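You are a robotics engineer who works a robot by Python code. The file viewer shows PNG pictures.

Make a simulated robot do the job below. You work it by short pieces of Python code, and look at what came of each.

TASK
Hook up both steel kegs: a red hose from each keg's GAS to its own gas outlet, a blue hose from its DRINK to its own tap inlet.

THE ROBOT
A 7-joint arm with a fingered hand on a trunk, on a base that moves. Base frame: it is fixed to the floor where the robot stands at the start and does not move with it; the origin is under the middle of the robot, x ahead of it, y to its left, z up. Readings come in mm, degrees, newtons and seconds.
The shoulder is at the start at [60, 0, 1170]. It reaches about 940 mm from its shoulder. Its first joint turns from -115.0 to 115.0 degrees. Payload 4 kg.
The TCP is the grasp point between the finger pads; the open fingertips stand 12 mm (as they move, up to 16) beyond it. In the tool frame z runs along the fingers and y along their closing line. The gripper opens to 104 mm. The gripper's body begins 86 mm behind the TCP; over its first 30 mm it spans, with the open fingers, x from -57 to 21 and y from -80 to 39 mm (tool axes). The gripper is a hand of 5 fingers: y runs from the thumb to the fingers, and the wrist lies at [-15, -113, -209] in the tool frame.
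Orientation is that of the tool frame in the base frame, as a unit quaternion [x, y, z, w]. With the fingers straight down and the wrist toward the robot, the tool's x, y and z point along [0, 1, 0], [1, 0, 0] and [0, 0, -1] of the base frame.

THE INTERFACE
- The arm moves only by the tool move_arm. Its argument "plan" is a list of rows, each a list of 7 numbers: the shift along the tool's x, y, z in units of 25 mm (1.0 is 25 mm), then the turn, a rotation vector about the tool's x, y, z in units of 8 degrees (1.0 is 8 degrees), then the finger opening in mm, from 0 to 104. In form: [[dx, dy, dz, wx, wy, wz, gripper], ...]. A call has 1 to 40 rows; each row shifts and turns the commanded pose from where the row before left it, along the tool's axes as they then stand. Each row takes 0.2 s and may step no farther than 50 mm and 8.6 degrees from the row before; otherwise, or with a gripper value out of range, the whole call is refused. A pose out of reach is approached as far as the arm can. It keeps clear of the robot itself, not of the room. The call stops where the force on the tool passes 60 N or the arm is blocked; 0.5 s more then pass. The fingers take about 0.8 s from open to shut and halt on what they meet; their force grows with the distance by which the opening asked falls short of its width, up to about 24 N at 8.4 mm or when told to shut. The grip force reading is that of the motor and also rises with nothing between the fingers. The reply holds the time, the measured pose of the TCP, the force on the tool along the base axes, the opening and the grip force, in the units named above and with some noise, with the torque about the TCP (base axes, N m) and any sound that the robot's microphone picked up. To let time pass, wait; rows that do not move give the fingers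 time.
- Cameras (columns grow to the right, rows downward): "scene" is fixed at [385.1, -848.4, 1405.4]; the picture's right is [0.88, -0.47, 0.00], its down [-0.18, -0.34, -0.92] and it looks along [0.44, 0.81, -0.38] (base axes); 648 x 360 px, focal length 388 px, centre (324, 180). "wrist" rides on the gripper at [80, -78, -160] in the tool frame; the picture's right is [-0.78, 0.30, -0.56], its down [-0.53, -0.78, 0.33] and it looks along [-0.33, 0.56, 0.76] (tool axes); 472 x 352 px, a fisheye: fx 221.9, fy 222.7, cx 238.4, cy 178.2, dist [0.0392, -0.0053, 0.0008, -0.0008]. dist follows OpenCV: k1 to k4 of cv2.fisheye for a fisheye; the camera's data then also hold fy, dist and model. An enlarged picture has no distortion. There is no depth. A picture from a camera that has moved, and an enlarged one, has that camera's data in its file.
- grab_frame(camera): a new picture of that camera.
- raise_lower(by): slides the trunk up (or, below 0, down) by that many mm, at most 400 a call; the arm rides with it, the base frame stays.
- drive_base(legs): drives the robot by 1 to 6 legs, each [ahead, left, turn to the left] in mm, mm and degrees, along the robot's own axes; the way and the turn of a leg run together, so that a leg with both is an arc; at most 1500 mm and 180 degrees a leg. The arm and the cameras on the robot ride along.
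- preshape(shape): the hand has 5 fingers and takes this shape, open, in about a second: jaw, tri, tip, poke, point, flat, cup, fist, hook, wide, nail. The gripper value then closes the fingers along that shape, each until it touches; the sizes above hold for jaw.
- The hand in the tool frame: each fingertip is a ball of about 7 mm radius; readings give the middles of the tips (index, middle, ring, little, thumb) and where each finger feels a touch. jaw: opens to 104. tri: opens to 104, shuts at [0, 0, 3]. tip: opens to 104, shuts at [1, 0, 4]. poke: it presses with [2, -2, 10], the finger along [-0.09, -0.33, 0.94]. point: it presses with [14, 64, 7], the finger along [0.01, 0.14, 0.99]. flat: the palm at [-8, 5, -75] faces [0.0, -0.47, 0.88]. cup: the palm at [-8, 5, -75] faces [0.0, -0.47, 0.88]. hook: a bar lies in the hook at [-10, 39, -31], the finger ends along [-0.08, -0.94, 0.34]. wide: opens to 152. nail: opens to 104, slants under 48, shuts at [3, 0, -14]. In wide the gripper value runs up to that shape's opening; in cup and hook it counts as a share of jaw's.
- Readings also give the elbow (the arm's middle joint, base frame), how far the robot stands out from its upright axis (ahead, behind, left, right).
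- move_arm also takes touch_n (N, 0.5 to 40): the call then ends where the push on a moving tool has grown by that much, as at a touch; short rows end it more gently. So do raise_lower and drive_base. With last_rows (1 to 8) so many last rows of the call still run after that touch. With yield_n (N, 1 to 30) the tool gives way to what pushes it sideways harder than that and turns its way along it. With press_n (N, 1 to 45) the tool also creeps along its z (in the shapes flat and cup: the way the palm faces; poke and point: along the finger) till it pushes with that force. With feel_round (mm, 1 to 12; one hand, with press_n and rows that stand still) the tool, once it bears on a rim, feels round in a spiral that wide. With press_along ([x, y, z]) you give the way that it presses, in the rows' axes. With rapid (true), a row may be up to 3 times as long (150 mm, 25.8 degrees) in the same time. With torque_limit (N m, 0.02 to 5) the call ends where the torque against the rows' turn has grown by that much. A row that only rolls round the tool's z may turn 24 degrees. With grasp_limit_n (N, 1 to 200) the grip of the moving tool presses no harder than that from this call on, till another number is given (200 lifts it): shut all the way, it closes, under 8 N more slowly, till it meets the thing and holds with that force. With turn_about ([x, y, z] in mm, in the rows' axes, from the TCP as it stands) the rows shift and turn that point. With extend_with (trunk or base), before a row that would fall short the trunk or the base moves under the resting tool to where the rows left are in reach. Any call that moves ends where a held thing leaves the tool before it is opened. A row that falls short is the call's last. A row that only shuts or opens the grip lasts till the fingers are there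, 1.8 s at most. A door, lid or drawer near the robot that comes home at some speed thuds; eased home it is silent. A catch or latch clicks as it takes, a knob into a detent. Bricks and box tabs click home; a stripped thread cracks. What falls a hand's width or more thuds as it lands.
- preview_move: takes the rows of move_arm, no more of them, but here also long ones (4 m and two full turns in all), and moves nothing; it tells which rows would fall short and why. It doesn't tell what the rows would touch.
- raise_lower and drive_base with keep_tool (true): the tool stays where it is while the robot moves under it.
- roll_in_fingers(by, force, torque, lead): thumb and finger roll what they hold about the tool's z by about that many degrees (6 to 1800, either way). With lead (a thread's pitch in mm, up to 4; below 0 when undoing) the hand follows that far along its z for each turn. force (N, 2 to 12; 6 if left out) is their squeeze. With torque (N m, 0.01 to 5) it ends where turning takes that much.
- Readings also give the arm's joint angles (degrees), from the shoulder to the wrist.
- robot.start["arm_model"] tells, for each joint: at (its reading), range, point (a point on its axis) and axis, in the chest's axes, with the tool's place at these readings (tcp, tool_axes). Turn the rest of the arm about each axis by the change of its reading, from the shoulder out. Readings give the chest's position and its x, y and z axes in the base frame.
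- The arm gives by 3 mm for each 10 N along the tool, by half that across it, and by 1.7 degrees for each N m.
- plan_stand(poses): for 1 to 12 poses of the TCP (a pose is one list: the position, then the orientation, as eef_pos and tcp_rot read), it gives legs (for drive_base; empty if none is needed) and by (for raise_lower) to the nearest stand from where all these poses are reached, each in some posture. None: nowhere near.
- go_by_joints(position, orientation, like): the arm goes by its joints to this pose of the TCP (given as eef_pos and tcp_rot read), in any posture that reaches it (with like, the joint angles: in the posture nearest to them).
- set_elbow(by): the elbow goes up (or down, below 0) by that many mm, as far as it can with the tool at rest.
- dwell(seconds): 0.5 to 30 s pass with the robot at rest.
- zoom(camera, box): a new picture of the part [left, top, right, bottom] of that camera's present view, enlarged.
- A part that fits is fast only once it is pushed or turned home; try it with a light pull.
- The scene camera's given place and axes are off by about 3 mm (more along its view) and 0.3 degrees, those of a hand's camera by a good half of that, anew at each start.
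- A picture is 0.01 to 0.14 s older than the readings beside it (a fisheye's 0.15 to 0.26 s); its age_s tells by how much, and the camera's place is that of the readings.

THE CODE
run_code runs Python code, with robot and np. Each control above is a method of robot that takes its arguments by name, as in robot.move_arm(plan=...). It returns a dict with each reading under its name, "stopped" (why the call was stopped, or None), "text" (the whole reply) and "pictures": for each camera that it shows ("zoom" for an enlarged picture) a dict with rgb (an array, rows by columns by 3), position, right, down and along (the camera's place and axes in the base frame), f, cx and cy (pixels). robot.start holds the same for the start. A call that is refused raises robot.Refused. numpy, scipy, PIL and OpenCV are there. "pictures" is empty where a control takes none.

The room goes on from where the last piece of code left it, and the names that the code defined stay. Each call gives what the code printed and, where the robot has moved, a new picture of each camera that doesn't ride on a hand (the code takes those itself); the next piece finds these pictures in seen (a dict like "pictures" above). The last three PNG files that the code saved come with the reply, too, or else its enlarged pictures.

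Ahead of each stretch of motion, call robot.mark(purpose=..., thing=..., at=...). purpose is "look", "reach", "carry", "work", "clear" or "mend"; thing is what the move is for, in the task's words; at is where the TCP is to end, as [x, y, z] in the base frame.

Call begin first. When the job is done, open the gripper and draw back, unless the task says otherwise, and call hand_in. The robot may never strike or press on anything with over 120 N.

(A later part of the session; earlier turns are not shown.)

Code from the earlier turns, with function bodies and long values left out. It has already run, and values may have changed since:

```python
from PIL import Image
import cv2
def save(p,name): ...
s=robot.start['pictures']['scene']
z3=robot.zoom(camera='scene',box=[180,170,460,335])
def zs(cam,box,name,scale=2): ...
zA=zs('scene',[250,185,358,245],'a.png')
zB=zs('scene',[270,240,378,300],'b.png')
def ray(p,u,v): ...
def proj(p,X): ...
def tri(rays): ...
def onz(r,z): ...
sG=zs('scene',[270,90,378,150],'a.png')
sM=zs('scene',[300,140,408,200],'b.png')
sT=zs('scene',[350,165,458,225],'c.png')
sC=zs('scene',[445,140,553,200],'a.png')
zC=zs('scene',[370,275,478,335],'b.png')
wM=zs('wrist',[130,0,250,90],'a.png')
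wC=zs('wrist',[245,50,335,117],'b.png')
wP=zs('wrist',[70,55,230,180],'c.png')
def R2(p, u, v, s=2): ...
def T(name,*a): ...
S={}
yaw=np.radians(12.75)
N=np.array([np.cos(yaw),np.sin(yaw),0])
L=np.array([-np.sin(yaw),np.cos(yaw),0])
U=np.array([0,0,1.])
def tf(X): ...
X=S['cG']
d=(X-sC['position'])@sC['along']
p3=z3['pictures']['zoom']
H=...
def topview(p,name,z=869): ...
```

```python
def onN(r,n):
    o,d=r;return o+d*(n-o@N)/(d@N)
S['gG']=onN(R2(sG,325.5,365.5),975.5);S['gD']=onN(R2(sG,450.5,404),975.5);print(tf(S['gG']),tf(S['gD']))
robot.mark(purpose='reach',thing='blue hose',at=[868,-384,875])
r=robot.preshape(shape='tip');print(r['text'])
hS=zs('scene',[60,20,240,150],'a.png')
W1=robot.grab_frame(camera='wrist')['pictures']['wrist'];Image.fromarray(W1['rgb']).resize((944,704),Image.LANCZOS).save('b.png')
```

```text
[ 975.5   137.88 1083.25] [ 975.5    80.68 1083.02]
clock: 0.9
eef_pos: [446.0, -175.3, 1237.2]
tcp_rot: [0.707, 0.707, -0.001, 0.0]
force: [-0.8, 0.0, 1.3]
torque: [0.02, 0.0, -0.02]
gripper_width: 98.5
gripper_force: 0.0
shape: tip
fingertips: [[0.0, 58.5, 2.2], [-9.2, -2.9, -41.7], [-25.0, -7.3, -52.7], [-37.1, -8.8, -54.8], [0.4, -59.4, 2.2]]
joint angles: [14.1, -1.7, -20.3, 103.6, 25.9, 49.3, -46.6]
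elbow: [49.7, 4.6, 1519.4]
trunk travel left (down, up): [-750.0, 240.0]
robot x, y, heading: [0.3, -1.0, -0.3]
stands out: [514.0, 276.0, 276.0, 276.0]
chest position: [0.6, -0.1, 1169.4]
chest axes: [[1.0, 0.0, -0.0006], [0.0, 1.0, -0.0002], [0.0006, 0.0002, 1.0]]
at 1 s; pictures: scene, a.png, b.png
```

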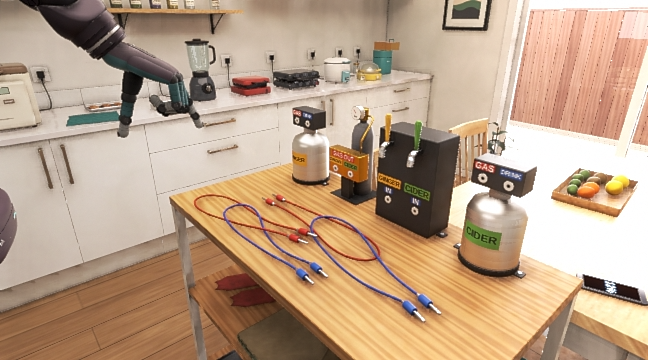

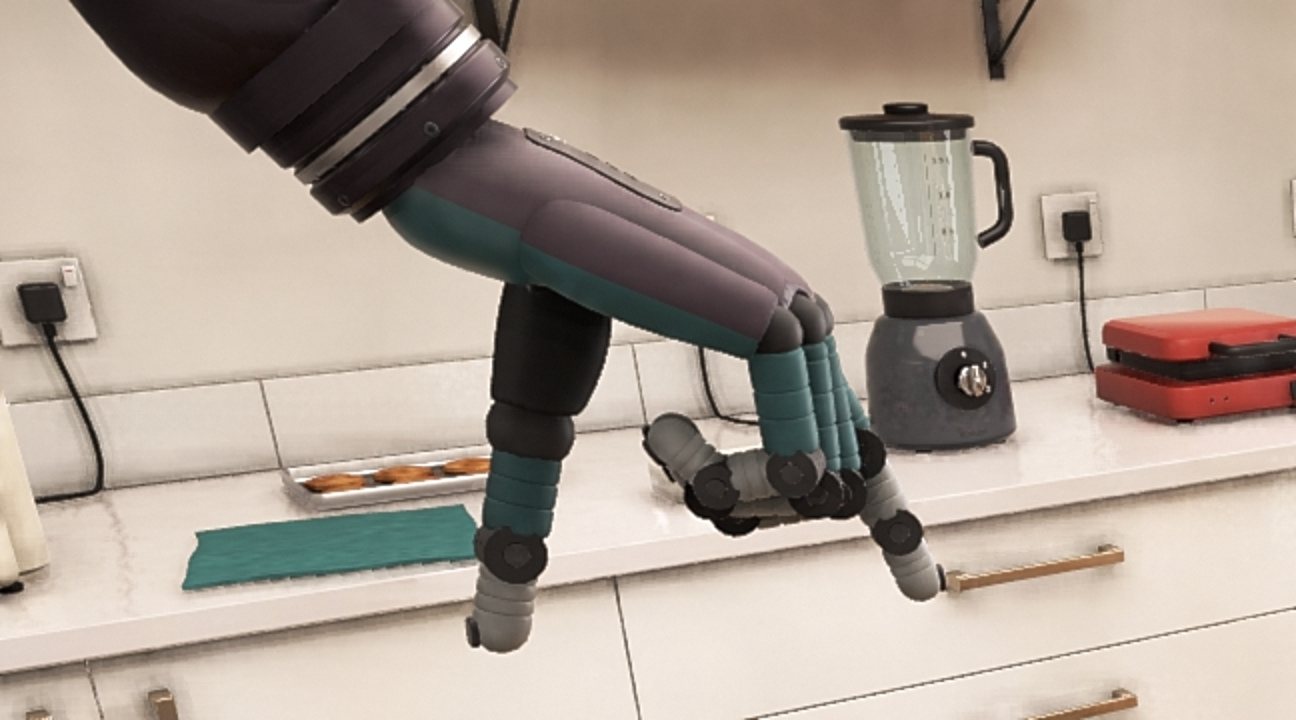

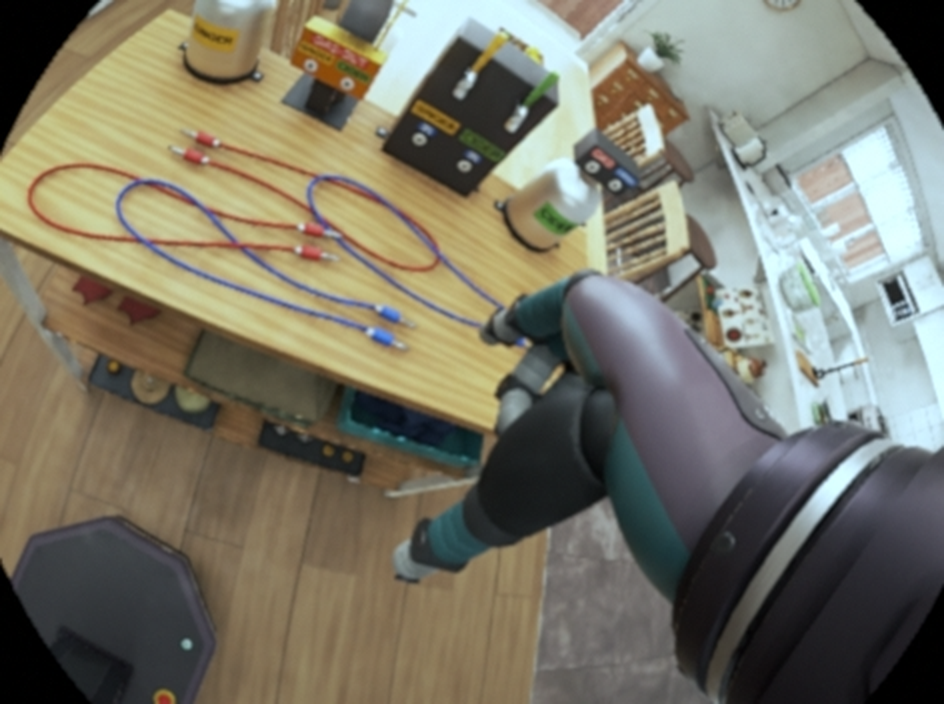

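```python
from scipy.spatial.transform import Rotation as Rot, Slerp
def pose(r): return np.array(r['eef_pos'],float),Rot.from_quat(r['tcp_rot']).as_matrix()
p0,R0=pose(r)
def ontoolx(ry,x):
    o,d=ry;o=R0.T@(o-p0);d=R0.T@d;return o+d*(x-o[0])/d[0]
for nm,uv,x in [('little tip',(672,441),-37),('little DIP',(714,492),-40),('little DIP low',(714,516),-40),('little PIP',(792,475),-44),('little PIP low',(792,500),-44),('ring DIP low',(735,533),-26),('ring PIP',(820,495),-28),('ring PIP low',(820,519),-28),('mid PIP',(845,492),-11),('mid low',(845,517),-11),('thumb tip',(501,625),0),('idx tip',(917,577),0),('idx DIP',(897,533),1),('idx PIP',(862,455),3),('thumb IP',(515,555),0),('little MCP',(780,330),-45)]:
    print(nm,ontoolx(R2(hS,*uv),x))
AM=robot.start['arm_model']
q0=np.array(AM['at']);PT=np.array(AM['point']);AX=np.array(AM['axis']);AX/=np.linalg.norm(AX,axis=1)[:,None];RG=np.array(AM['range'])
T0=np.array(AM['tcp']);TA=np.array(AM['tool_axes']).T
def fk(q):
    R=np.eye(3);t=np.zeros(3);pts=[];axs=[]
    for i in range(7):
        pts.append(R@PT[i]+t);axs.append(R@AX[i])
        Ri=Rot.from_rotvec(AX[i]*np.radians(q[i]-q0[i])).as_matrix()
        t=t+R@(PT[i]-Ri@PT[i]);R=R@Ri
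    return R@T0+t,R@TA,np.array(pts),np.array(axs)
def ik(p,R,qs,it=60):
    q=np.array(qs,float);mid=RG.mean(1);half=(RG[:,1]-RG[:,0])/2
    for k in range(it):
        t,Rt,pts,axs=fk(q);e=np.r_[p-t,200*Rot.from_matrix(R@Rt.T).as_rotvec()]
        J=np.vstack([np.cross(axs,t-pts).T,200*axs.T])
        Jp=J.T@np.linalg.inv(J@J.T+100*np.eye(6))
        u=(q-mid)/half;g=-0.15*u**5 if k<it-8 else 0*u
        dq=np.degrees(Jp@e+(np.eye(7)-Jp@J)@g);m=np.abs(dq).max()
        if m>15:dq*=15/m
        q=np.clip(q+dq,RG[:,0],RG[:,1])
    t,Rt,pts,axs=fk(q)
    return q,np.linalg.norm(p-t),np.degrees(np.linalg.norm(Rot.from_matrix(R@Rt.T).as_rotvec())),pts
print(np.linalg.norm(PT[3]-PT[1]),np.linalg.norm(PT[5]-PT[3]),R0.T@(PT[5]-T0),R0.T@(PT[6]-T0),R0.T@AX[6])
# tap geometry
T('spout G bottom',(sM,974,205),(wM,801,611))
print(tf(T('spout C bottom',(sT,718,20),(wC,95,337))))
sH=zs('scene',[345,95,453,185],'a.png')
sL=zs('scene',[150,180,420,360],'b.png')
```

```text
little tip [-37.    -9.88 -56.1 ]
little DIP [-40.    -1.66 -41.93]
little DIP low [-40.    -2.64 -35.39]
little PIP [-44.    18.61 -45.38]
little PIP low [-44.    17.66 -38.52]
ring DIP low [-26.     3.44 -27.11]
ring PIP [-28.    27.38 -35.9 ]
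ring PIP low [-28.    26.47 -29.07]
mid PIP [-11.    36.81 -32.62]
mid low [-11.    35.85 -25.28]
thumb tip [  0.   -59.66  -2.13]
idx tip [ 0.   56.15 -2.28]
idx DIP [  1.    52.06 -16.25]
idx PIP [  3.    45.17 -40.32]
thumb IP [  0.   -52.63 -21.59]
little MCP [-45.    20.78 -84.5 ]
349.9547113556267 350.0048713946707 [ -15.3  -113.8  -209.02] [ -15.22  -71.62 -153.18] [0.  0.6 0.8]
spout G bottom [ 973.15  -66.13 1067.87] [1.54, 1.54]
spout C bottom [ 993.92 -156.92 1067.14] [1.71, 1.71]
[ 934.78 -372.4  1067.14]
at 1 s; pictures: a.png, b.png
```

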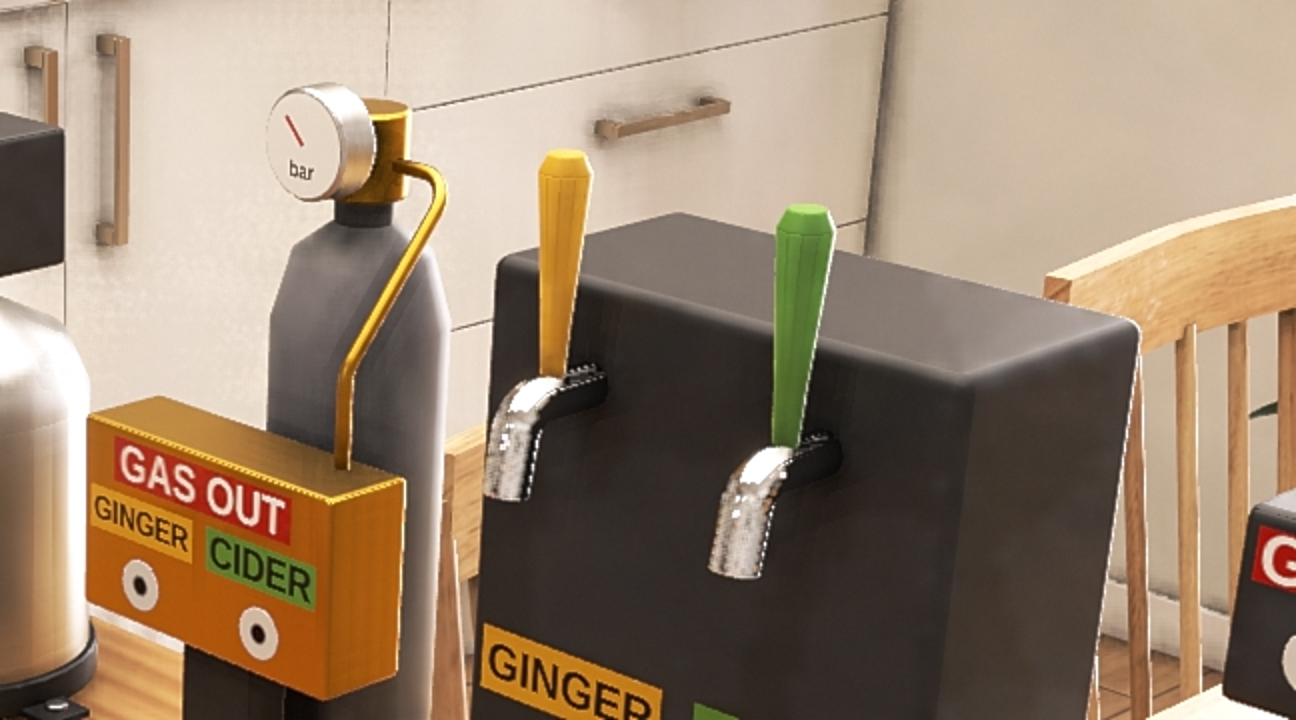

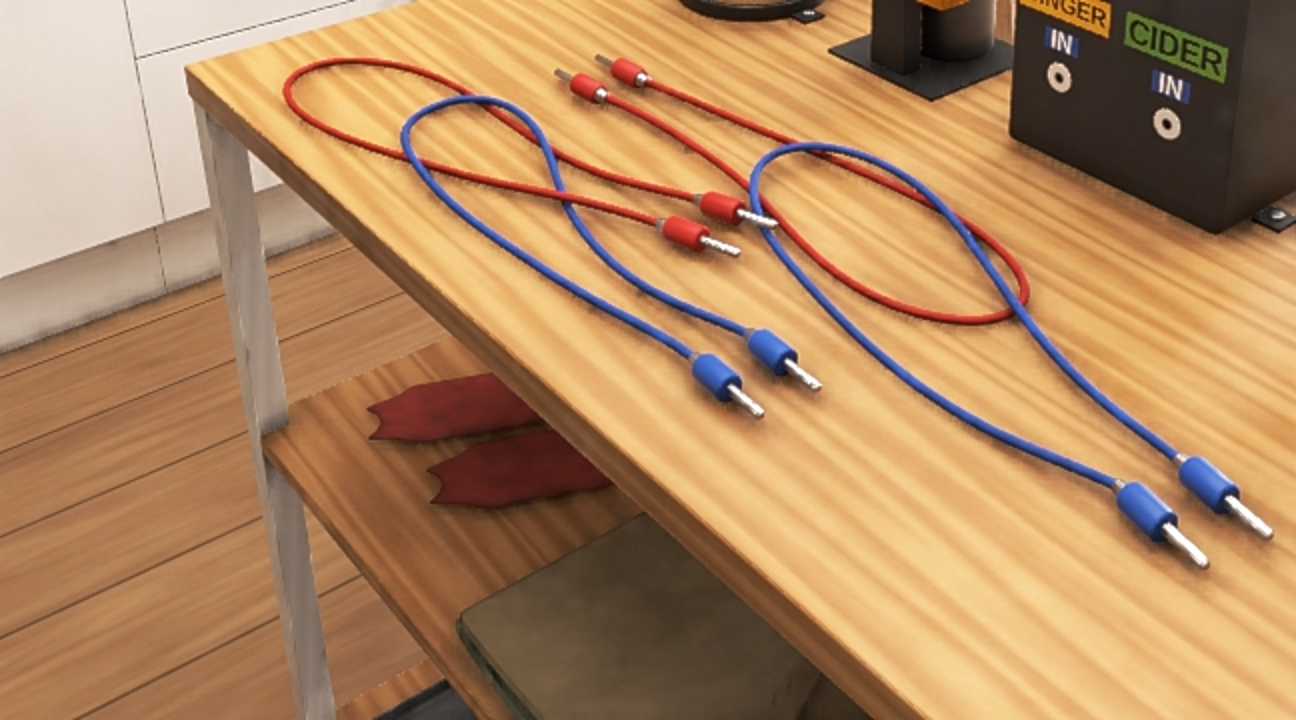

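```python
def ft(n,l,z): return n*N+l*L+z*U
def Rtool(a,th=35,roll=0):
    a=np.array(a,float);a/=np.linalg.norm(a);y=np.cross(a,U);y/=np.linalg.norm(y);u=np.cross(y,a)
    t=np.radians(th);x=a*np.cos(t)+u*np.sin(t);z=a*np.sin(t)-u*np.cos(t)
    return Rot.from_rotvec(a*np.radians(roll)).as_matrix()@np.c_[x,np.cross(z,x),z]
def dirn(deg): return np.cos(np.radians(deg))*N+np.sin(np.radians(deg))*L
seq=[('B2b',ft(764,-560,873),-99,0),('tC',ft(961,-371,931),0,10),('B2a',ft(724,-552,873),-99,0),('cD',ft(961,-598,1077),0,0),
('R1b',ft(823,45,873),95,0),('mG',ft(961,-58,963),0,0),('R1a',ft(783,45,873),95,0),('gG',ft(961,138,1083),0,0),
('R2b',ft(752,-180,873),-72,0),('mC',ft(961,-125,963),0,0),('B1b',ft(668,-325,873),-91,0),('gD',ft(961,81,1083),0,0),('R2a',ft(712,-190,873),-73,0),('cG',ft(961,-540,1077),0,0),('B1a',ft(628,-322,873),-91,0),('tG',ft(961,-278,931),0,0)]
def evalstand(n,l,h,zc,verbose=False):
    Rb=Rot.from_euler('z',h,degrees=True).as_matrix();c=ft(n,l,zc);q=np.array(r['joint angles']);worst=999;out=[]
    pp,Rp,_,_=fk(q)
    for nm,p,a,ro in seq:
        pc=Rb.T@(p-c);Rc=Rb.T@Rtool(dirn(a),35,ro)
        sl=Slerp([0,1],Rot.from_matrix([Rp,Rc]))
        for t in np.linspace(0.25,1,4):
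            q,e,er,pts=ik(pp+(pc-pp)*t,sl(t).as_matrix(),q,it=14 if t<1 else 30)
        pp,Rp=pc,Rc
        m=np.minimum(q-RG[:,0],RG[:,1]-q).min()-e*3-er*3;worst=min(worst,m)
        if verbose: print(nm,q.round(0),round(e,1),round(er,1),'elbow',tf(Rb@pts[3]+c).round(0),'wrist',tf(Rb@pts[5]+c).round(0))
    return worst
for n in (200,240):
  for l in (-80,-150,-220):
    print(n,l,[round(evalstand(n,l,12.75,zc)) for zc in (1070,1170,1270)])
evalstand(240,-150,12.75,1170,True)
```

```text
200 -80 [-511, -672, -943]
200 -150 [-442, -393, -670]
200 -220 [-783, -334, -348]
240 -80 [-482, -436, -630]
240 -150 [-419, -365, -306]
240 -220 [-492, -307, -237]
B2b [  29.   88.   12.   27.  -50.   99. -172.] 3.2 4.8 elbow [ 604. -321. 1182.] wrist [ 897. -447. 1036.]
tC [  29.   60.   23.   78.  -90.   34. -172.] 20.8 31.5 elbow [ 564. -298. 1345.] wrist [ 823. -290. 1109.]
B2a [  38.   81.   27.   47.  -63.   96. -166.] 0.0 0.0 elbow [ 572. -363. 1224.] wrist [ 857. -439. 1036.]
cD [  55.   63.   46.   59.  -88.   40. -172.] 48.5 73.2 elbow [ 478. -406. 1329.] wrist [ 801. -491. 1227.]
R1b [  27.   70.   44.  101. -164.   13. -172.] 12.7 36.6 elbow [ 592. -302. 1288.] wrist [ 721. -100. 1034.]
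mG [  -5.   62.   29.   72.  -86.   68. -172.] 12.4 18.7 elbow [ 608. -124. 1333.] wrist [ 827.   54. 1126.]
R1a [  29.   69.   44.  109. -164.   20. -172.] 15.6 36.4 elbow [ 585. -308. 1297.] wrist [ 678.  -98. 1033.]
gG [ -26.   68.   35.   38.  -81.   91. -172.] 23.1 34.7 elbow [ 590.   -7. 1304.] wrist [ 822.  247. 1245.]
R2b [   4.   71.   29.   76.  -54.   92. -142.] 0.0 0.0 elbow [ 629. -172. 1286.] wrist [ 819.  -19. 1036.]
mC [   2.   60.   28.   77.  -89.   63. -172.] 12.4 18.7 elbow [ 601. -163. 1347.] wrist [ 827.  -13. 1126.]
B1b [  24.   66.   27.   88.  -52.   86. -138.] 0.0 0.0 elbow [ 590. -281. 1314.] wrist [ 784. -195. 1036.]
gD [ -16.   63.   43.   52.  -87.   90. -172.] 20.6 30.9 elbow [ 601.  -66. 1327.] wrist [ 824.  191. 1245.]
R2a [   7.   68.   31.   85.  -54.   89. -137.] 0.0 0.0 elbow [ 621. -190. 1303.] wrist [ 782.  -30. 1036.]
cG [  50.   57.   41.   67.  -89.   41. -172.] 42.0 63.4 elbow [ 487. -377. 1360.] wrist [ 807. -433. 1231.]
B1a [  29.   64.   31.   96.  -56.   84. -132.] 0.0 0.0 elbow [ 575. -304. 1321.] wrist [ 744. -192. 1036.]
tG [   9.   58.   11.   81.  -90.   42. -172.] 12.0 18.1 elbow [ 594. -196. 1353.] wrist [ 827. -166. 1094.]
at 1 s; pictures: none, as the robot has not moved
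```

```python
def evalstand(n,l,h,zc,verbose=False,qs=(25,70,10,60,120,-90,10)):
    Rb=Rot.from_euler('z',h,degrees=True).as_matrix();c=ft(n,l,zc);q=np.array(qs,float);worst=999
    pp,Rp,_,_=fk(q)
    for nm,p,a,ro in seq:
        pc=Rb.T@(p-c);Rc=Rb.T@Rtool(dirn(a),35,ro)
        sl=Slerp([0,1],Rot.from_matrix([Rp,Rc]))
        for t in np.linspace(0.25,1,4):
            q,e,er,pts=ik(pp+(pc-pp)*t,sl(t).as_matrix(),q,it=14 if t<1 else 30)
        pp,Rp=pc,Rc
        m=np.minimum(q-RG[:,0],RG[:,1]-q).min()-e*3-er*3;worst=min(worst,m)
        if verbose: print(nm,q.round(0),round(e,1),round(er,1),'elbow',tf(Rb@pts[3]+c).round(0),'wrist',tf(Rb@pts[5]+c).round(0))
    return worst
for n in (200,240):
  for l in (-80,-150,-220):
    print(n,l,[round(evalstand(n,l,12.75,zc)) for zc in (1070,1170,1270)])
evalstand(240,-150,12.75,1170,True)
print()
evalstand(240,-150,12.75,1270,True)
```

```text
200 -80 [-554, -674, -906]
200 -150 [-335, -292, -605]
200 -220 [-763, -619, -594]
240 -80 [-49, -265, -586]
240 -150 [9, 13, -157]
240 -220 [-476, -258, -207]
B2b [  33.   89.   27.   27.  116. -102.    5.] 0.0 0.0 elbow [ 594. -339. 1174.] wrist [ 897. -447. 1036.]
tC [ 36.  64.  36.  76.  83. -41. -26.] 0.0 0.0 elbow [ 554. -334. 1323.] wrist [ 829. -288. 1111.]
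B2a [ 38.  81.  28.  47. 116. -97.  14.] 0.0 0.0 elbow [ 571. -364. 1223.] wrist [ 857. -439. 1036.]
cD [ 51.  65.  47.  52.  95. -43. -70.] 0.0 0.0 elbow [ 499. -396. 1318.] wrist [ 829. -485. 1240.]
R1b [ 33.  77.  53. 101.  26. -14. -47.] 0.0 0.0 elbow [ 584. -336. 1251.] wrist [ 722.  -97. 1036.]
mG [  7.  72.  54.  71.  74. -83. -13.] 0.0 0.0 elbow [ 630. -190. 1277.] wrist [ 829.   55. 1126.]
R1a [ 32.  72.  49. 109.   6. -18. -23.] 0.0 0.0 elbow [ 581. -328. 1279.] wrist [ 682.  -97. 1036.]
gG [-27.  70.  38.  34.  96. -92. -29.] 0.0 0.0 elbow [ 593.   -3. 1291.] wrist [ 829.  251. 1246.]
R2b [  5.  71.  31.  76. 125. -93.  39.] 0.0 0.0 elbow [ 629. -179. 1283.] wrist [ 819.  -19. 1036.]
mC [  4.  61.  30.  77.  89. -65. -11.] 0.0 0.0 elbow [ 603. -169. 1342.] wrist [ 829.  -12. 1126.]
B1b [ 26.  67.  30.  88. 125. -88.  43.] 0.0 0.0 elbow [ 587. -294. 1308.] wrist [ 784. -195. 1036.]
gD [-19.  62.  35.  49. 100. -87. -24.] 0.0 0.0 elbow [ 592.  -48. 1333.] wrist [ 829.  194. 1246.]
R2a [  7.  68.  31.  85. 126. -89.  43.] 0.0 0.0 elbow [ 621. -191. 1302.] wrist [ 782.  -30. 1036.]
cG [ 47.  58.  39.  62.  96. -42. -59.] 0.0 0.0 elbow [ 504. -366. 1355.] wrist [ 829. -427. 1240.]
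B1a [ 30.  65.  33.  96. 123. -85.  48.] 0.0 0.0 elbow [ 573. -310. 1318.] wrist [ 744. -192. 1036.]
tG [ 21.  63.  31.  80.  77. -54. -12.] 0.0 0.0 elbow [ 590. -263. 1330.] wrist [ 829. -165. 1094.]

B2b [  25.  112.   34.    2.  107. -101.   -5.] 45.0 7.3 elbow [ 595. -287. 1142.] wrist [ 889. -416. 1004.]
tC [ 33.  76.  32.  71.  71. -39. -15.] 0.0 0.0 elbow [ 583. -336. 1356.] wrist [ 829. -288. 1111.]
B2a [ 37.  96.  32.  34. 108. -95.  14.] 0.0 0.0 elbow [ 578. -359. 1231.] wrist [ 857. -439. 1036.]
cD [ 49.  72.  40.  53.  87. -36. -58.] 0.0 0.0 elbow [ 518. -401. 1378.] wrist [ 829. -485. 1240.]
R1b [ 31.  91.  49.  92.   3. -15. -33.] 0.0 0.0 elbow [ 599. -330. 1266.] wrist [ 722.  -97. 1036.]
mG [  6.  85.  55.  66.  63. -82.  -8.] 0.0 0.0 elbow [ 646. -187. 1299.] wrist [ 829.   55. 1126.]
R1a [ 29.  86.  42. 100. -13. -22. -11.] 0.0 0.0 elbow [ 605. -318. 1296.] wrist [ 682.  -97. 1036.]
gG [-25.  78.  42.  36.  90. -89. -21.] 0.0 0.0 elbow [ 609.   -4. 1341.] wrist [ 829.  251. 1246.]
R2b [  5.  86.  33.  67. 117. -91.  41.] 0.0 0.0 elbow [ 647. -180. 1295.] wrist [ 819.  -19. 1036.]
mC [  1.  72.  27.  72.  83. -62.  -3.] 0.0 0.0 elbow [ 633. -158. 1376.] wrist [ 829.  -12. 1126.]
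B1b [ 26.  82.  30.  79. 118. -85.  47.] 0.0 0.0 elbow [ 611. -302. 1321.] wrist [ 784. -195. 1036.]
gD [-19.  71.  35.  51.  96. -82. -16.] 0.0 0.0 elbow [ 612.  -43. 1385.] wrist [ 829.  194. 1246.]
R2a [  7.  83.  31.  77. 118. -86.  46.] 0.0 0.0 elbow [ 644. -191. 1315.] wrist [ 782.  -30. 1036.]
cG [ 42.  65.  30.  63.  88. -34. -45.] 0.0 0.0 elbow [ 533. -365. 1417.] wrist [ 829. -427. 1240.]
B1a [ 29.  80.  30.  88. 116. -82.  52.] 0.0 0.0 elbow [ 602. -315. 1331.] wrist [ 744. -192. 1036.]
tG [ 17.  75.  25.  74.  71. -51.  -3.] 0.0 0.0 elbow [ 622. -248. 1364.] wrist [ 829. -165. 1094.]
at 1 s; pictures: none, as the robot has not moved
```

```python
for uv in [(187,67),(560,392),(925,718)]: print(tf(onz(R2(sL,*uv),865)))
for uv in [(0,228),(250,345),(500,432)]: print('w',tf(onz(R2(W1,*uv),865)))
# shelf edge: leg junction
print('leg',tf(onN(R2(sL,262,432),575)))
c=ft(245,-165,1169.4)
pg=ft(764,-540,980);Rg=Rtool(dirn(-99))
qg,e,er,pts=ik(pg-c,Rg,(40,80,20,40,116,-95,10));print(qg,e,er)
qs=np.array(r['joint angles'])
for t in np.linspace(0,1,9):
    tp,Rt,pts,_=fk(qs+(qg-qs)*t);print(tf(tp+c).round(0),'wrist',tf(pts[5]+c).round(0),'cam',tf(tp+Rt@[80,-78,-160]+c).round(0))
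print(c)
zB2=zs('scene',[390,280,460,330],'a.png')
```

```text
[563.13 296.3  865.  ]
[ 558.78 -273.71  865.  ]
[ 553.53 -569.71  865.  ]
w [564.76 220.29 865.  ]
w [ 553.07 -164.87  865.  ]
w [ 557.84 -545.5   865.  ]
leg [575.   295.69 491.93]
[  19.39   71.41   24.77   45.92  123.21 -105.26   10.43] 2.813605685961325e-13 2.836533624455782e-14
[ 641. -434. 1237.] wrist [ 527. -424. 1447.] cam [ 582. -339. 1397.]
[ 758. -472. 1268.] wrist [ 594. -429. 1435.] cam [ 678. -360. 1405.]
[ 851. -509. 1294.] wrist [ 658. -431. 1411.] cam [ 760. -384. 1414.]
[ 909. -550. 1305.] wrist [ 717. -430. 1379.] cam [ 823. -415. 1415.]
[ 932. -594. 1285.] wrist [ 770. -428. 1340.] cam [ 862. -452. 1399.]
[ 920. -628. 1229.] wrist [ 815. -425. 1295.] cam [ 879. -490. 1361.]
[ 881. -636. 1145.] wrist [ 851. -423. 1247.] cam [ 878. -518. 1300.]
[ 824. -606. 1053.] wrist [ 878. -423. 1196.] cam [ 864. -530. 1228.]
[ 764. -540.  980.] wrist [ 897. -427. 1143.] cam [ 845. -526. 1157.]
[ 275.37 -106.86 1169.4 ]
at 1 s; pictures: a.png
```

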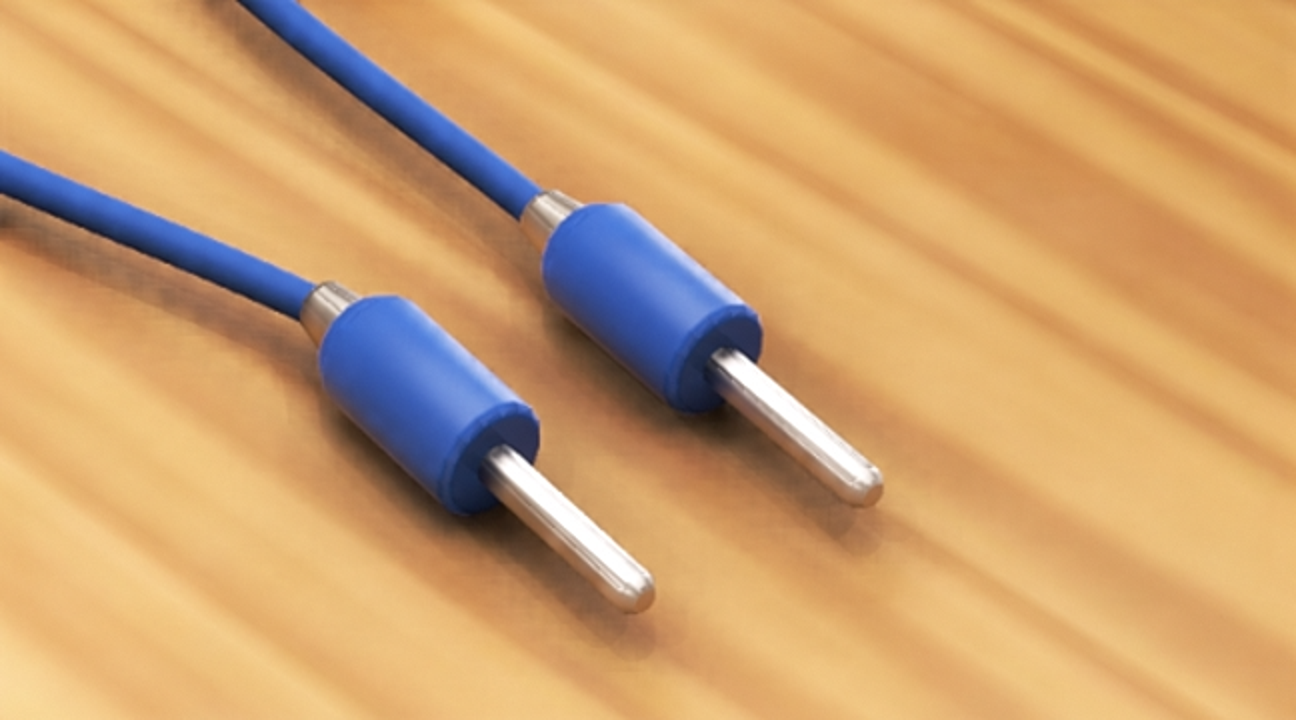

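```python
c_new=ft(245,-165,1169.4);c_old=np.array(r['chest position'])
pg=ft(722,-535,965);Rg=Rtool(dirn(-99))
qg,e,er,pts=ik(pg-c_new,Rg,(40,80,20,40,116,-95,10));print(qg,e,er)
robot.mark(purpose='reach',thing='blue hose',at=list(ft(764,-560,873)))
def show(r):
    p,R=pose(r);print('t',r['clock'],'stop',r['stopped'],'tcp',tf(p),'F',tf(np.array(r['force'])).round(1),'w',r['gripper_width'],'gf',r['gripper_force'],'q',r['joint angles'])
    for ln in r['text'].split('\n'):
        if not any(ln.startswith(k) for k in ('clock','eef_pos','tcp_rot','force','torque','gripper_','shape','fingertips','joint angles','elbow','trunk travel','robot x','stands out','chest')): print('  >',ln)
try:
    r=robot.go_by_joints(position=list(pg-c_new+c_old),orientation=list(Rot.from_matrix(Rg).as_quat()),like=list(qg));show(r)
except robot.Refused as ex: print('refused',ex)
```

```text
[ 23.71  66.4   25.69  60.44 123.73 -99.51  16.69] 4.971768613738704e-13 5.088744707339579e-14
t 5.6 stop None tcp [ 478.37 -370.31  964.6 ] F [ 0.7  0.2 -0.1] w 98.2 gf 0.0 q [23.5, 65.9, 24.9, 61.2, 124.3, -98.9, 16.8]
at 6 s; pictures: scene
```

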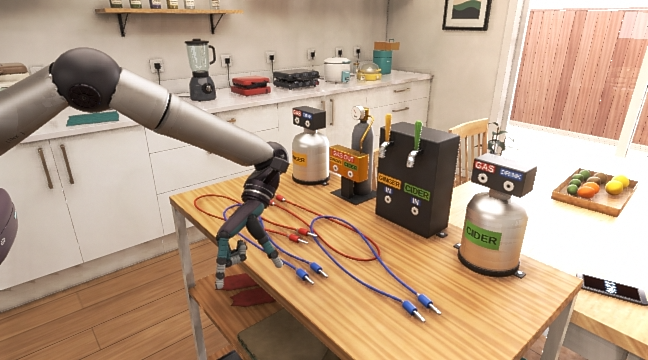

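```python
def wshot(name=None):
    W=robot.grab_frame(camera='wrist')['pictures']['wrist']
    if name: Image.fromarray(W['rgb']).resize((944,704),Image.LANCZOS).save(name)
    return W
W2=wshot('a.png')
r=robot.drive_base(legs=[[c_new[0]-0.3,c_new[1]+1+1.4,0]]);show(r);print(r['robot x, y, heading'],r['chest position'])
W3=wshot('b.png')
def zat(cam,pic,X,half,name,scale=2):
    u,v=proj(pic,X)
    if cam=='scene': box=[u-half*1.8,v-half,u+half*1.8,v+half]
    else: box=[u-half,v-half,u+half,v+half]
    h,w=pic['rgb'].shape[:2]
    box=[int(round(max(box[0],0))),int(round(max(box[1],0))),int(round(min(box[2],w))),int(round(min(box[3],h)))]
    return zs(cam,box,name,scale)
w3=zat('wrist',W3,ft(744,-560,873),50,'c.png')
```

```text
t 8.0 stop None tcp [ 723.29 -533.07  964.2 ] F [-0.   0.3  0.3] w 98.2 gf 0.0 q [23.5, 66.0, 24.9, 61.1, 124.3, -98.9, 16.8]
[277.1, -108.1, -0.2] [278.1, -104.8, 1170.9]
at 8 s; pictures: scene, a.png, b.png, c.png
```

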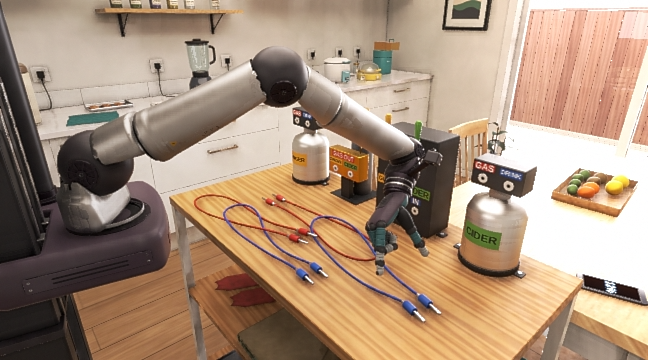

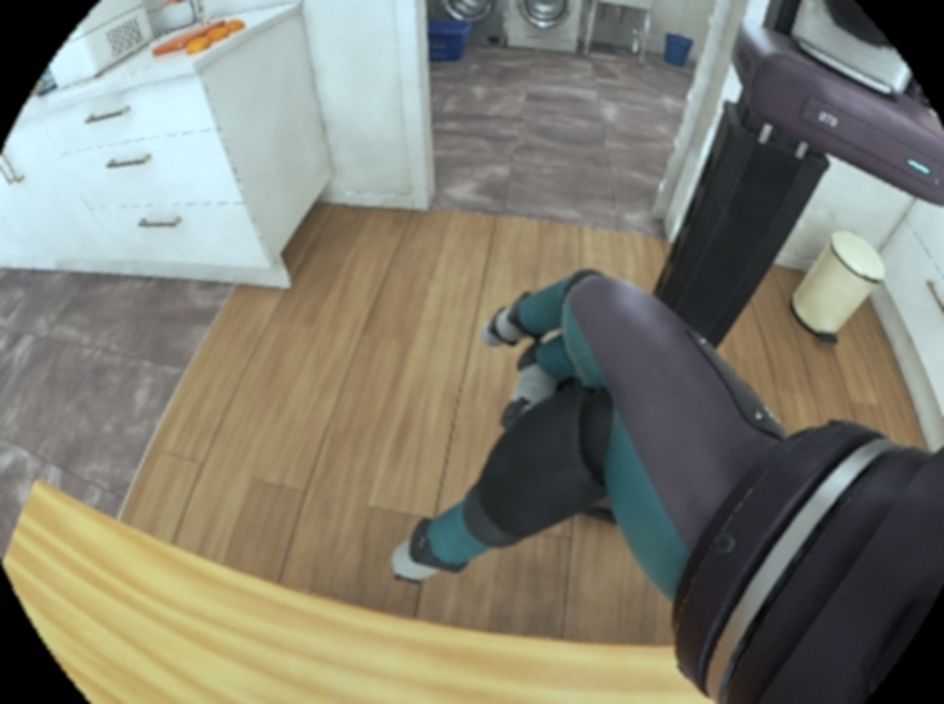

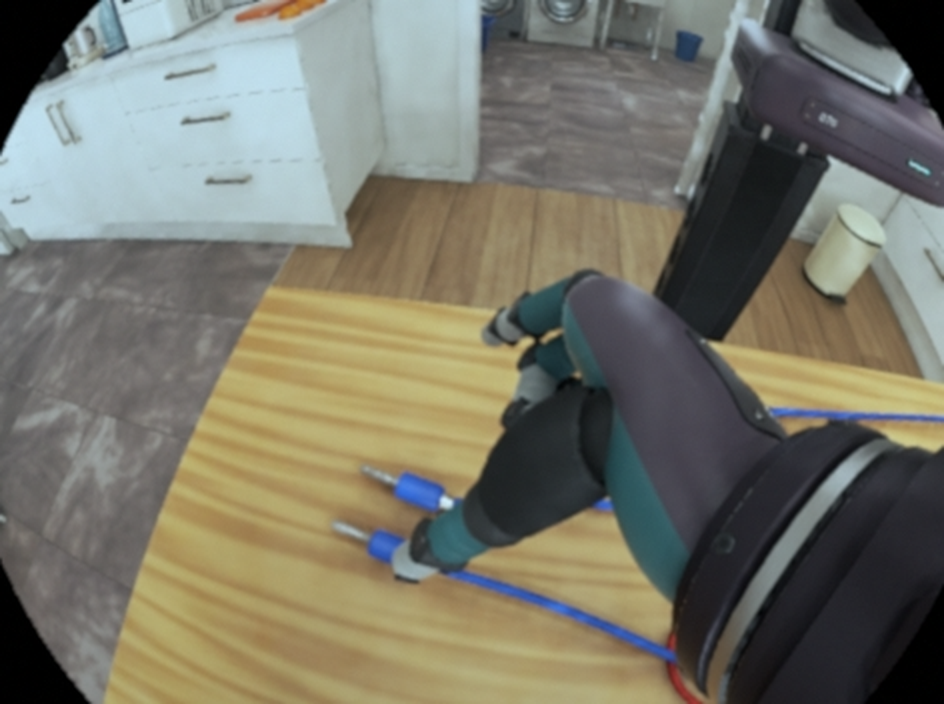

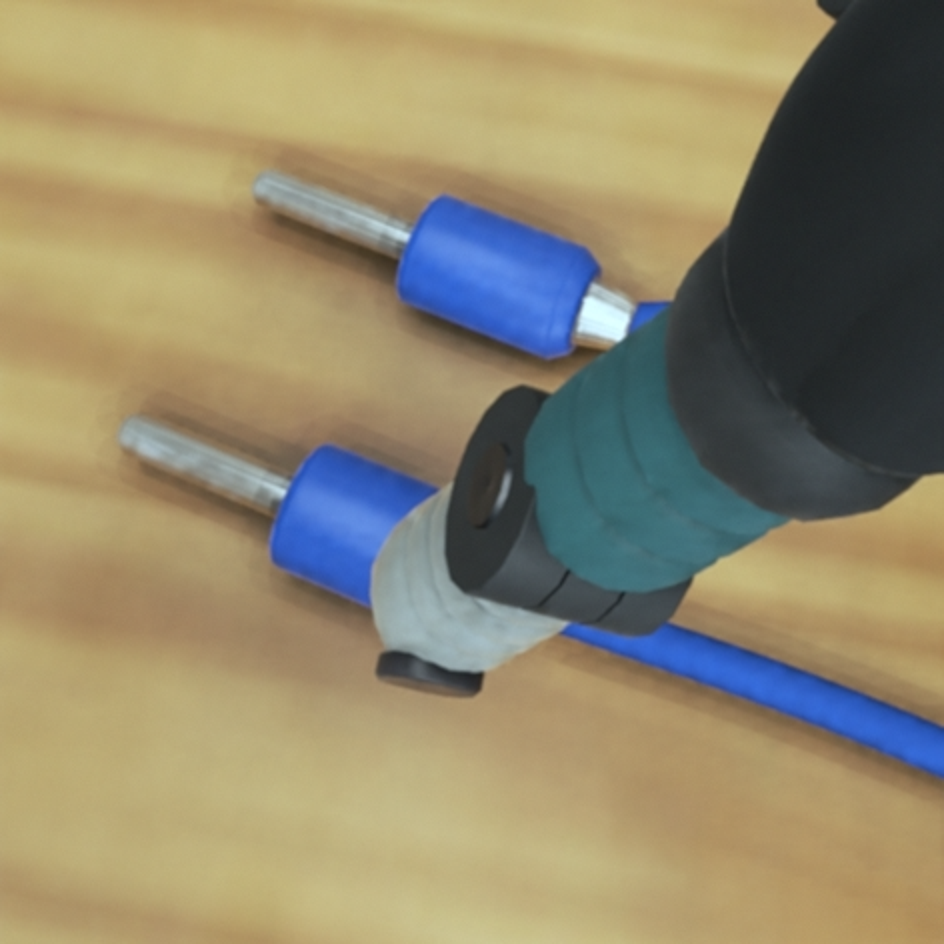

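```python
from scipy.optimize import least_squares
def P2(p,X,s=2): return (proj(p,X)+.5)*s-.5
def projN(p,X):
    d=np.asarray(X,float)-p['position'];z=d@p['along']
    return np.c_[p['cx']+p['f']*(d@p['right'])/z,p['cy']+p.get('fy',p['f'])*(d@p['down'])/z]
a1=T('B2a tip',(zB2,634,591),(w3,270,189));a2=T('B2a cone end',(zB2,314,301),(w3,630,324))
b1=T('B2b tip',(zB2,863,485),(w3,137,435))
print(tf(a1),tf(a2),tf(b1),np.linalg.norm(a1-a2))
ax=(a1-a2)/np.linalg.norm(a1-a2)
def along_line(ry,o,a):
    o2,d=ry;M=np.c_[a,-d];t=np.linalg.lstsq(M,o2-o,rcond=None)[0];return round(t[0],1),round(np.linalg.norm(o+a*t[0]-o2-d*t[1]),1)
for nm,p,uv in [('face ctr s',zB2,(496,460)),('fc1',w3,(443,196)),('fc2',w3,(399,295)),('rc1',w3,(592,250)),('rc2',w3,(548,357)),('rear s1',zB2,(400,297)),('rear s2',zB2,(322,372)),('front s1',zB2,(533,408)),('front s2',zB2,(447,505)),('tipend',w3,(253,183)),('pin edge',w3,(340,200)),('pin edge',w3,(330,233))]:
    print(nm,along_line(R2(p,*uv),a1,ax))
print('b face',tf(onz(R2(zB2,721,362),a1[2]+1.5)),'b cone',tf(onz(R2(zB2,535,208),a2[2])))
p,R=pose(r);print(r['fingertips'])
for i in (0,4): print(P2(w3,p+R@np.array(r['fingertips'][i])))
S3=seen['scene'];s3=zs('scene',[360,200,450,290],'a.png')
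im=cv2.resize(s3['rgb'],None,fx=2,fy=2,interpolation=cv2.INTER_CUBIC)
for i in range(5):
    X=p+R@np.array(r['fingertips'][i]);u=P2(s3,X);cv2.circle(im,tuple(int(x) for x in u),int(7*2*s3['f']/((X-s3['position'])@s3['along'])),(0,255,0),1)
Image.fromarray(im).save('a.png')
```

```text
B2a tip [ 829.48 -428.91  873.91] [3.74, 3.74]
B2a cone end [ 827.72 -365.75  874.82] [4.73, 4.73]
B2b tip [ 869.92 -428.18  874.65] [3.44, 3.44]
[ 714.37 -601.39  873.91] [ 726.59 -539.41  874.82] [ 753.97 -609.61  874.65] 63.18929677862565
face ctr s (np.float64(-30.9), np.float64(1.6))
fc1 (np.float64(-24.5), np.float64(5.4))
fc2 (np.float64(-23.6), np.float64(10.8))
rc1 (np.float64(-50.2), np.float64(5.2))
rc2 (np.float64(-49.3), np.float64(11.7))
rear s1 (np.float64(-58.1), np.float64(6.2))
rear s2 (np.float64(-59.9), np.float64(8.8))
front s1 (np.float64(-31.6), np.float64(7.0))
front s2 (np.float64(-32.1), np.float64(10.6))
tipend (np.float64(6.1), np.float64(2.5))
pin edge (np.float64(-8.7), np.float64(0.5))
pin edge (np.float64(-9.2), np.float64(5.7))
b face [ 756.67 -580.66  875.41] b cone [ 764.62 -543.32  874.82]
[[0.0, 58.5, 2.2], [-9.3, -2.8, -46.7], [-25.2, -7.2, -56.0], [-37.5, -8.3, -60.9], [-0.4, -59.4, 2.1]]
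[ 828.18 -337.94]
[501.81 603.9 ]
at 8 s; pictures: a.png
```

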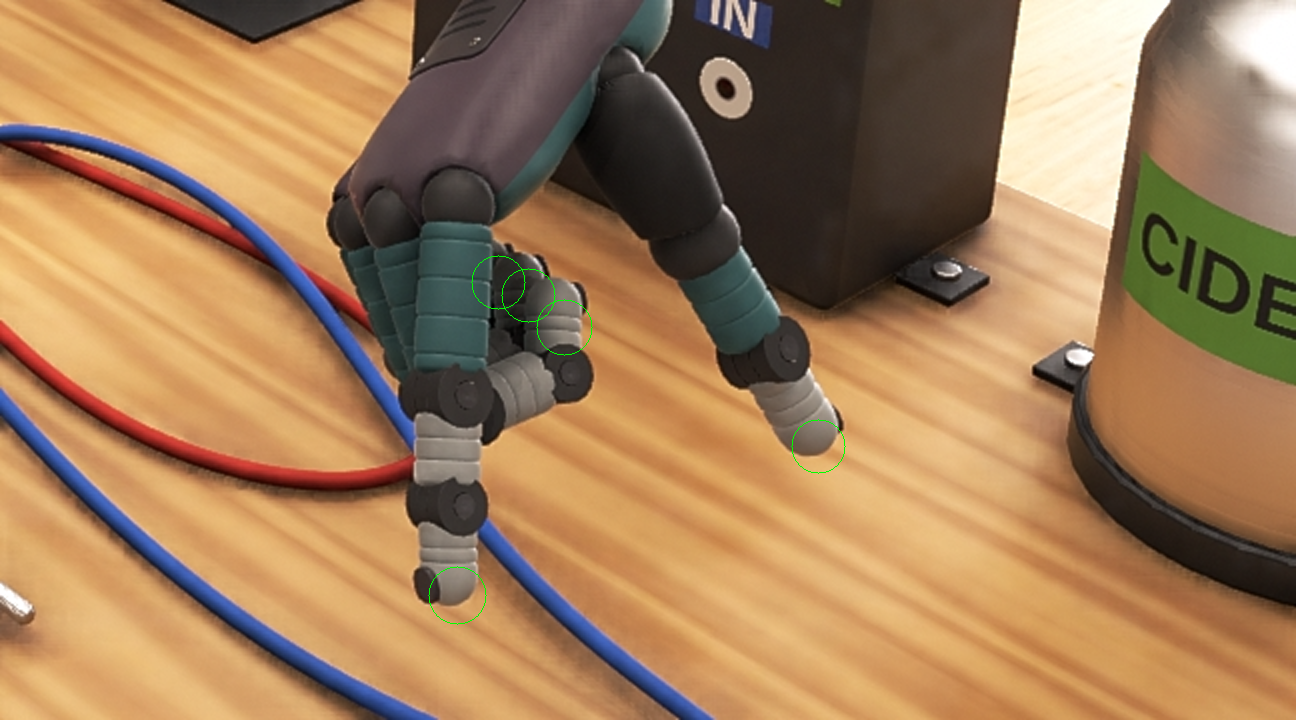

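```python
r3=r
def grid(pic,name,scale=2,step=100):
    im=cv2.resize(pic['rgb'],None,fx=scale,fy=scale,interpolation=cv2.INTER_CUBIC)
    for x in range(0,im.shape[1],step):
        for y in range(0,im.shape[0],step): cv2.drawMarker(im,(x,y),(255,0,255),0,7,1)
    Image.fromarray(im).save(name)
w3i=zat('wrist',W3,p+R@np.array(r['fingertips'][0]),30,'a.png');grid(w3i,'a.png')
w3t=zat('wrist',W3,p+R@np.array(r['fingertips'][4]),30,'b.png');grid(w3t,'b.png')
s3f=zs('scene',[365,235,445,280],'c.png');grid(s3f,'c.png')
```

```text
at 8 s; pictures: a.png, b.png, c.png
```

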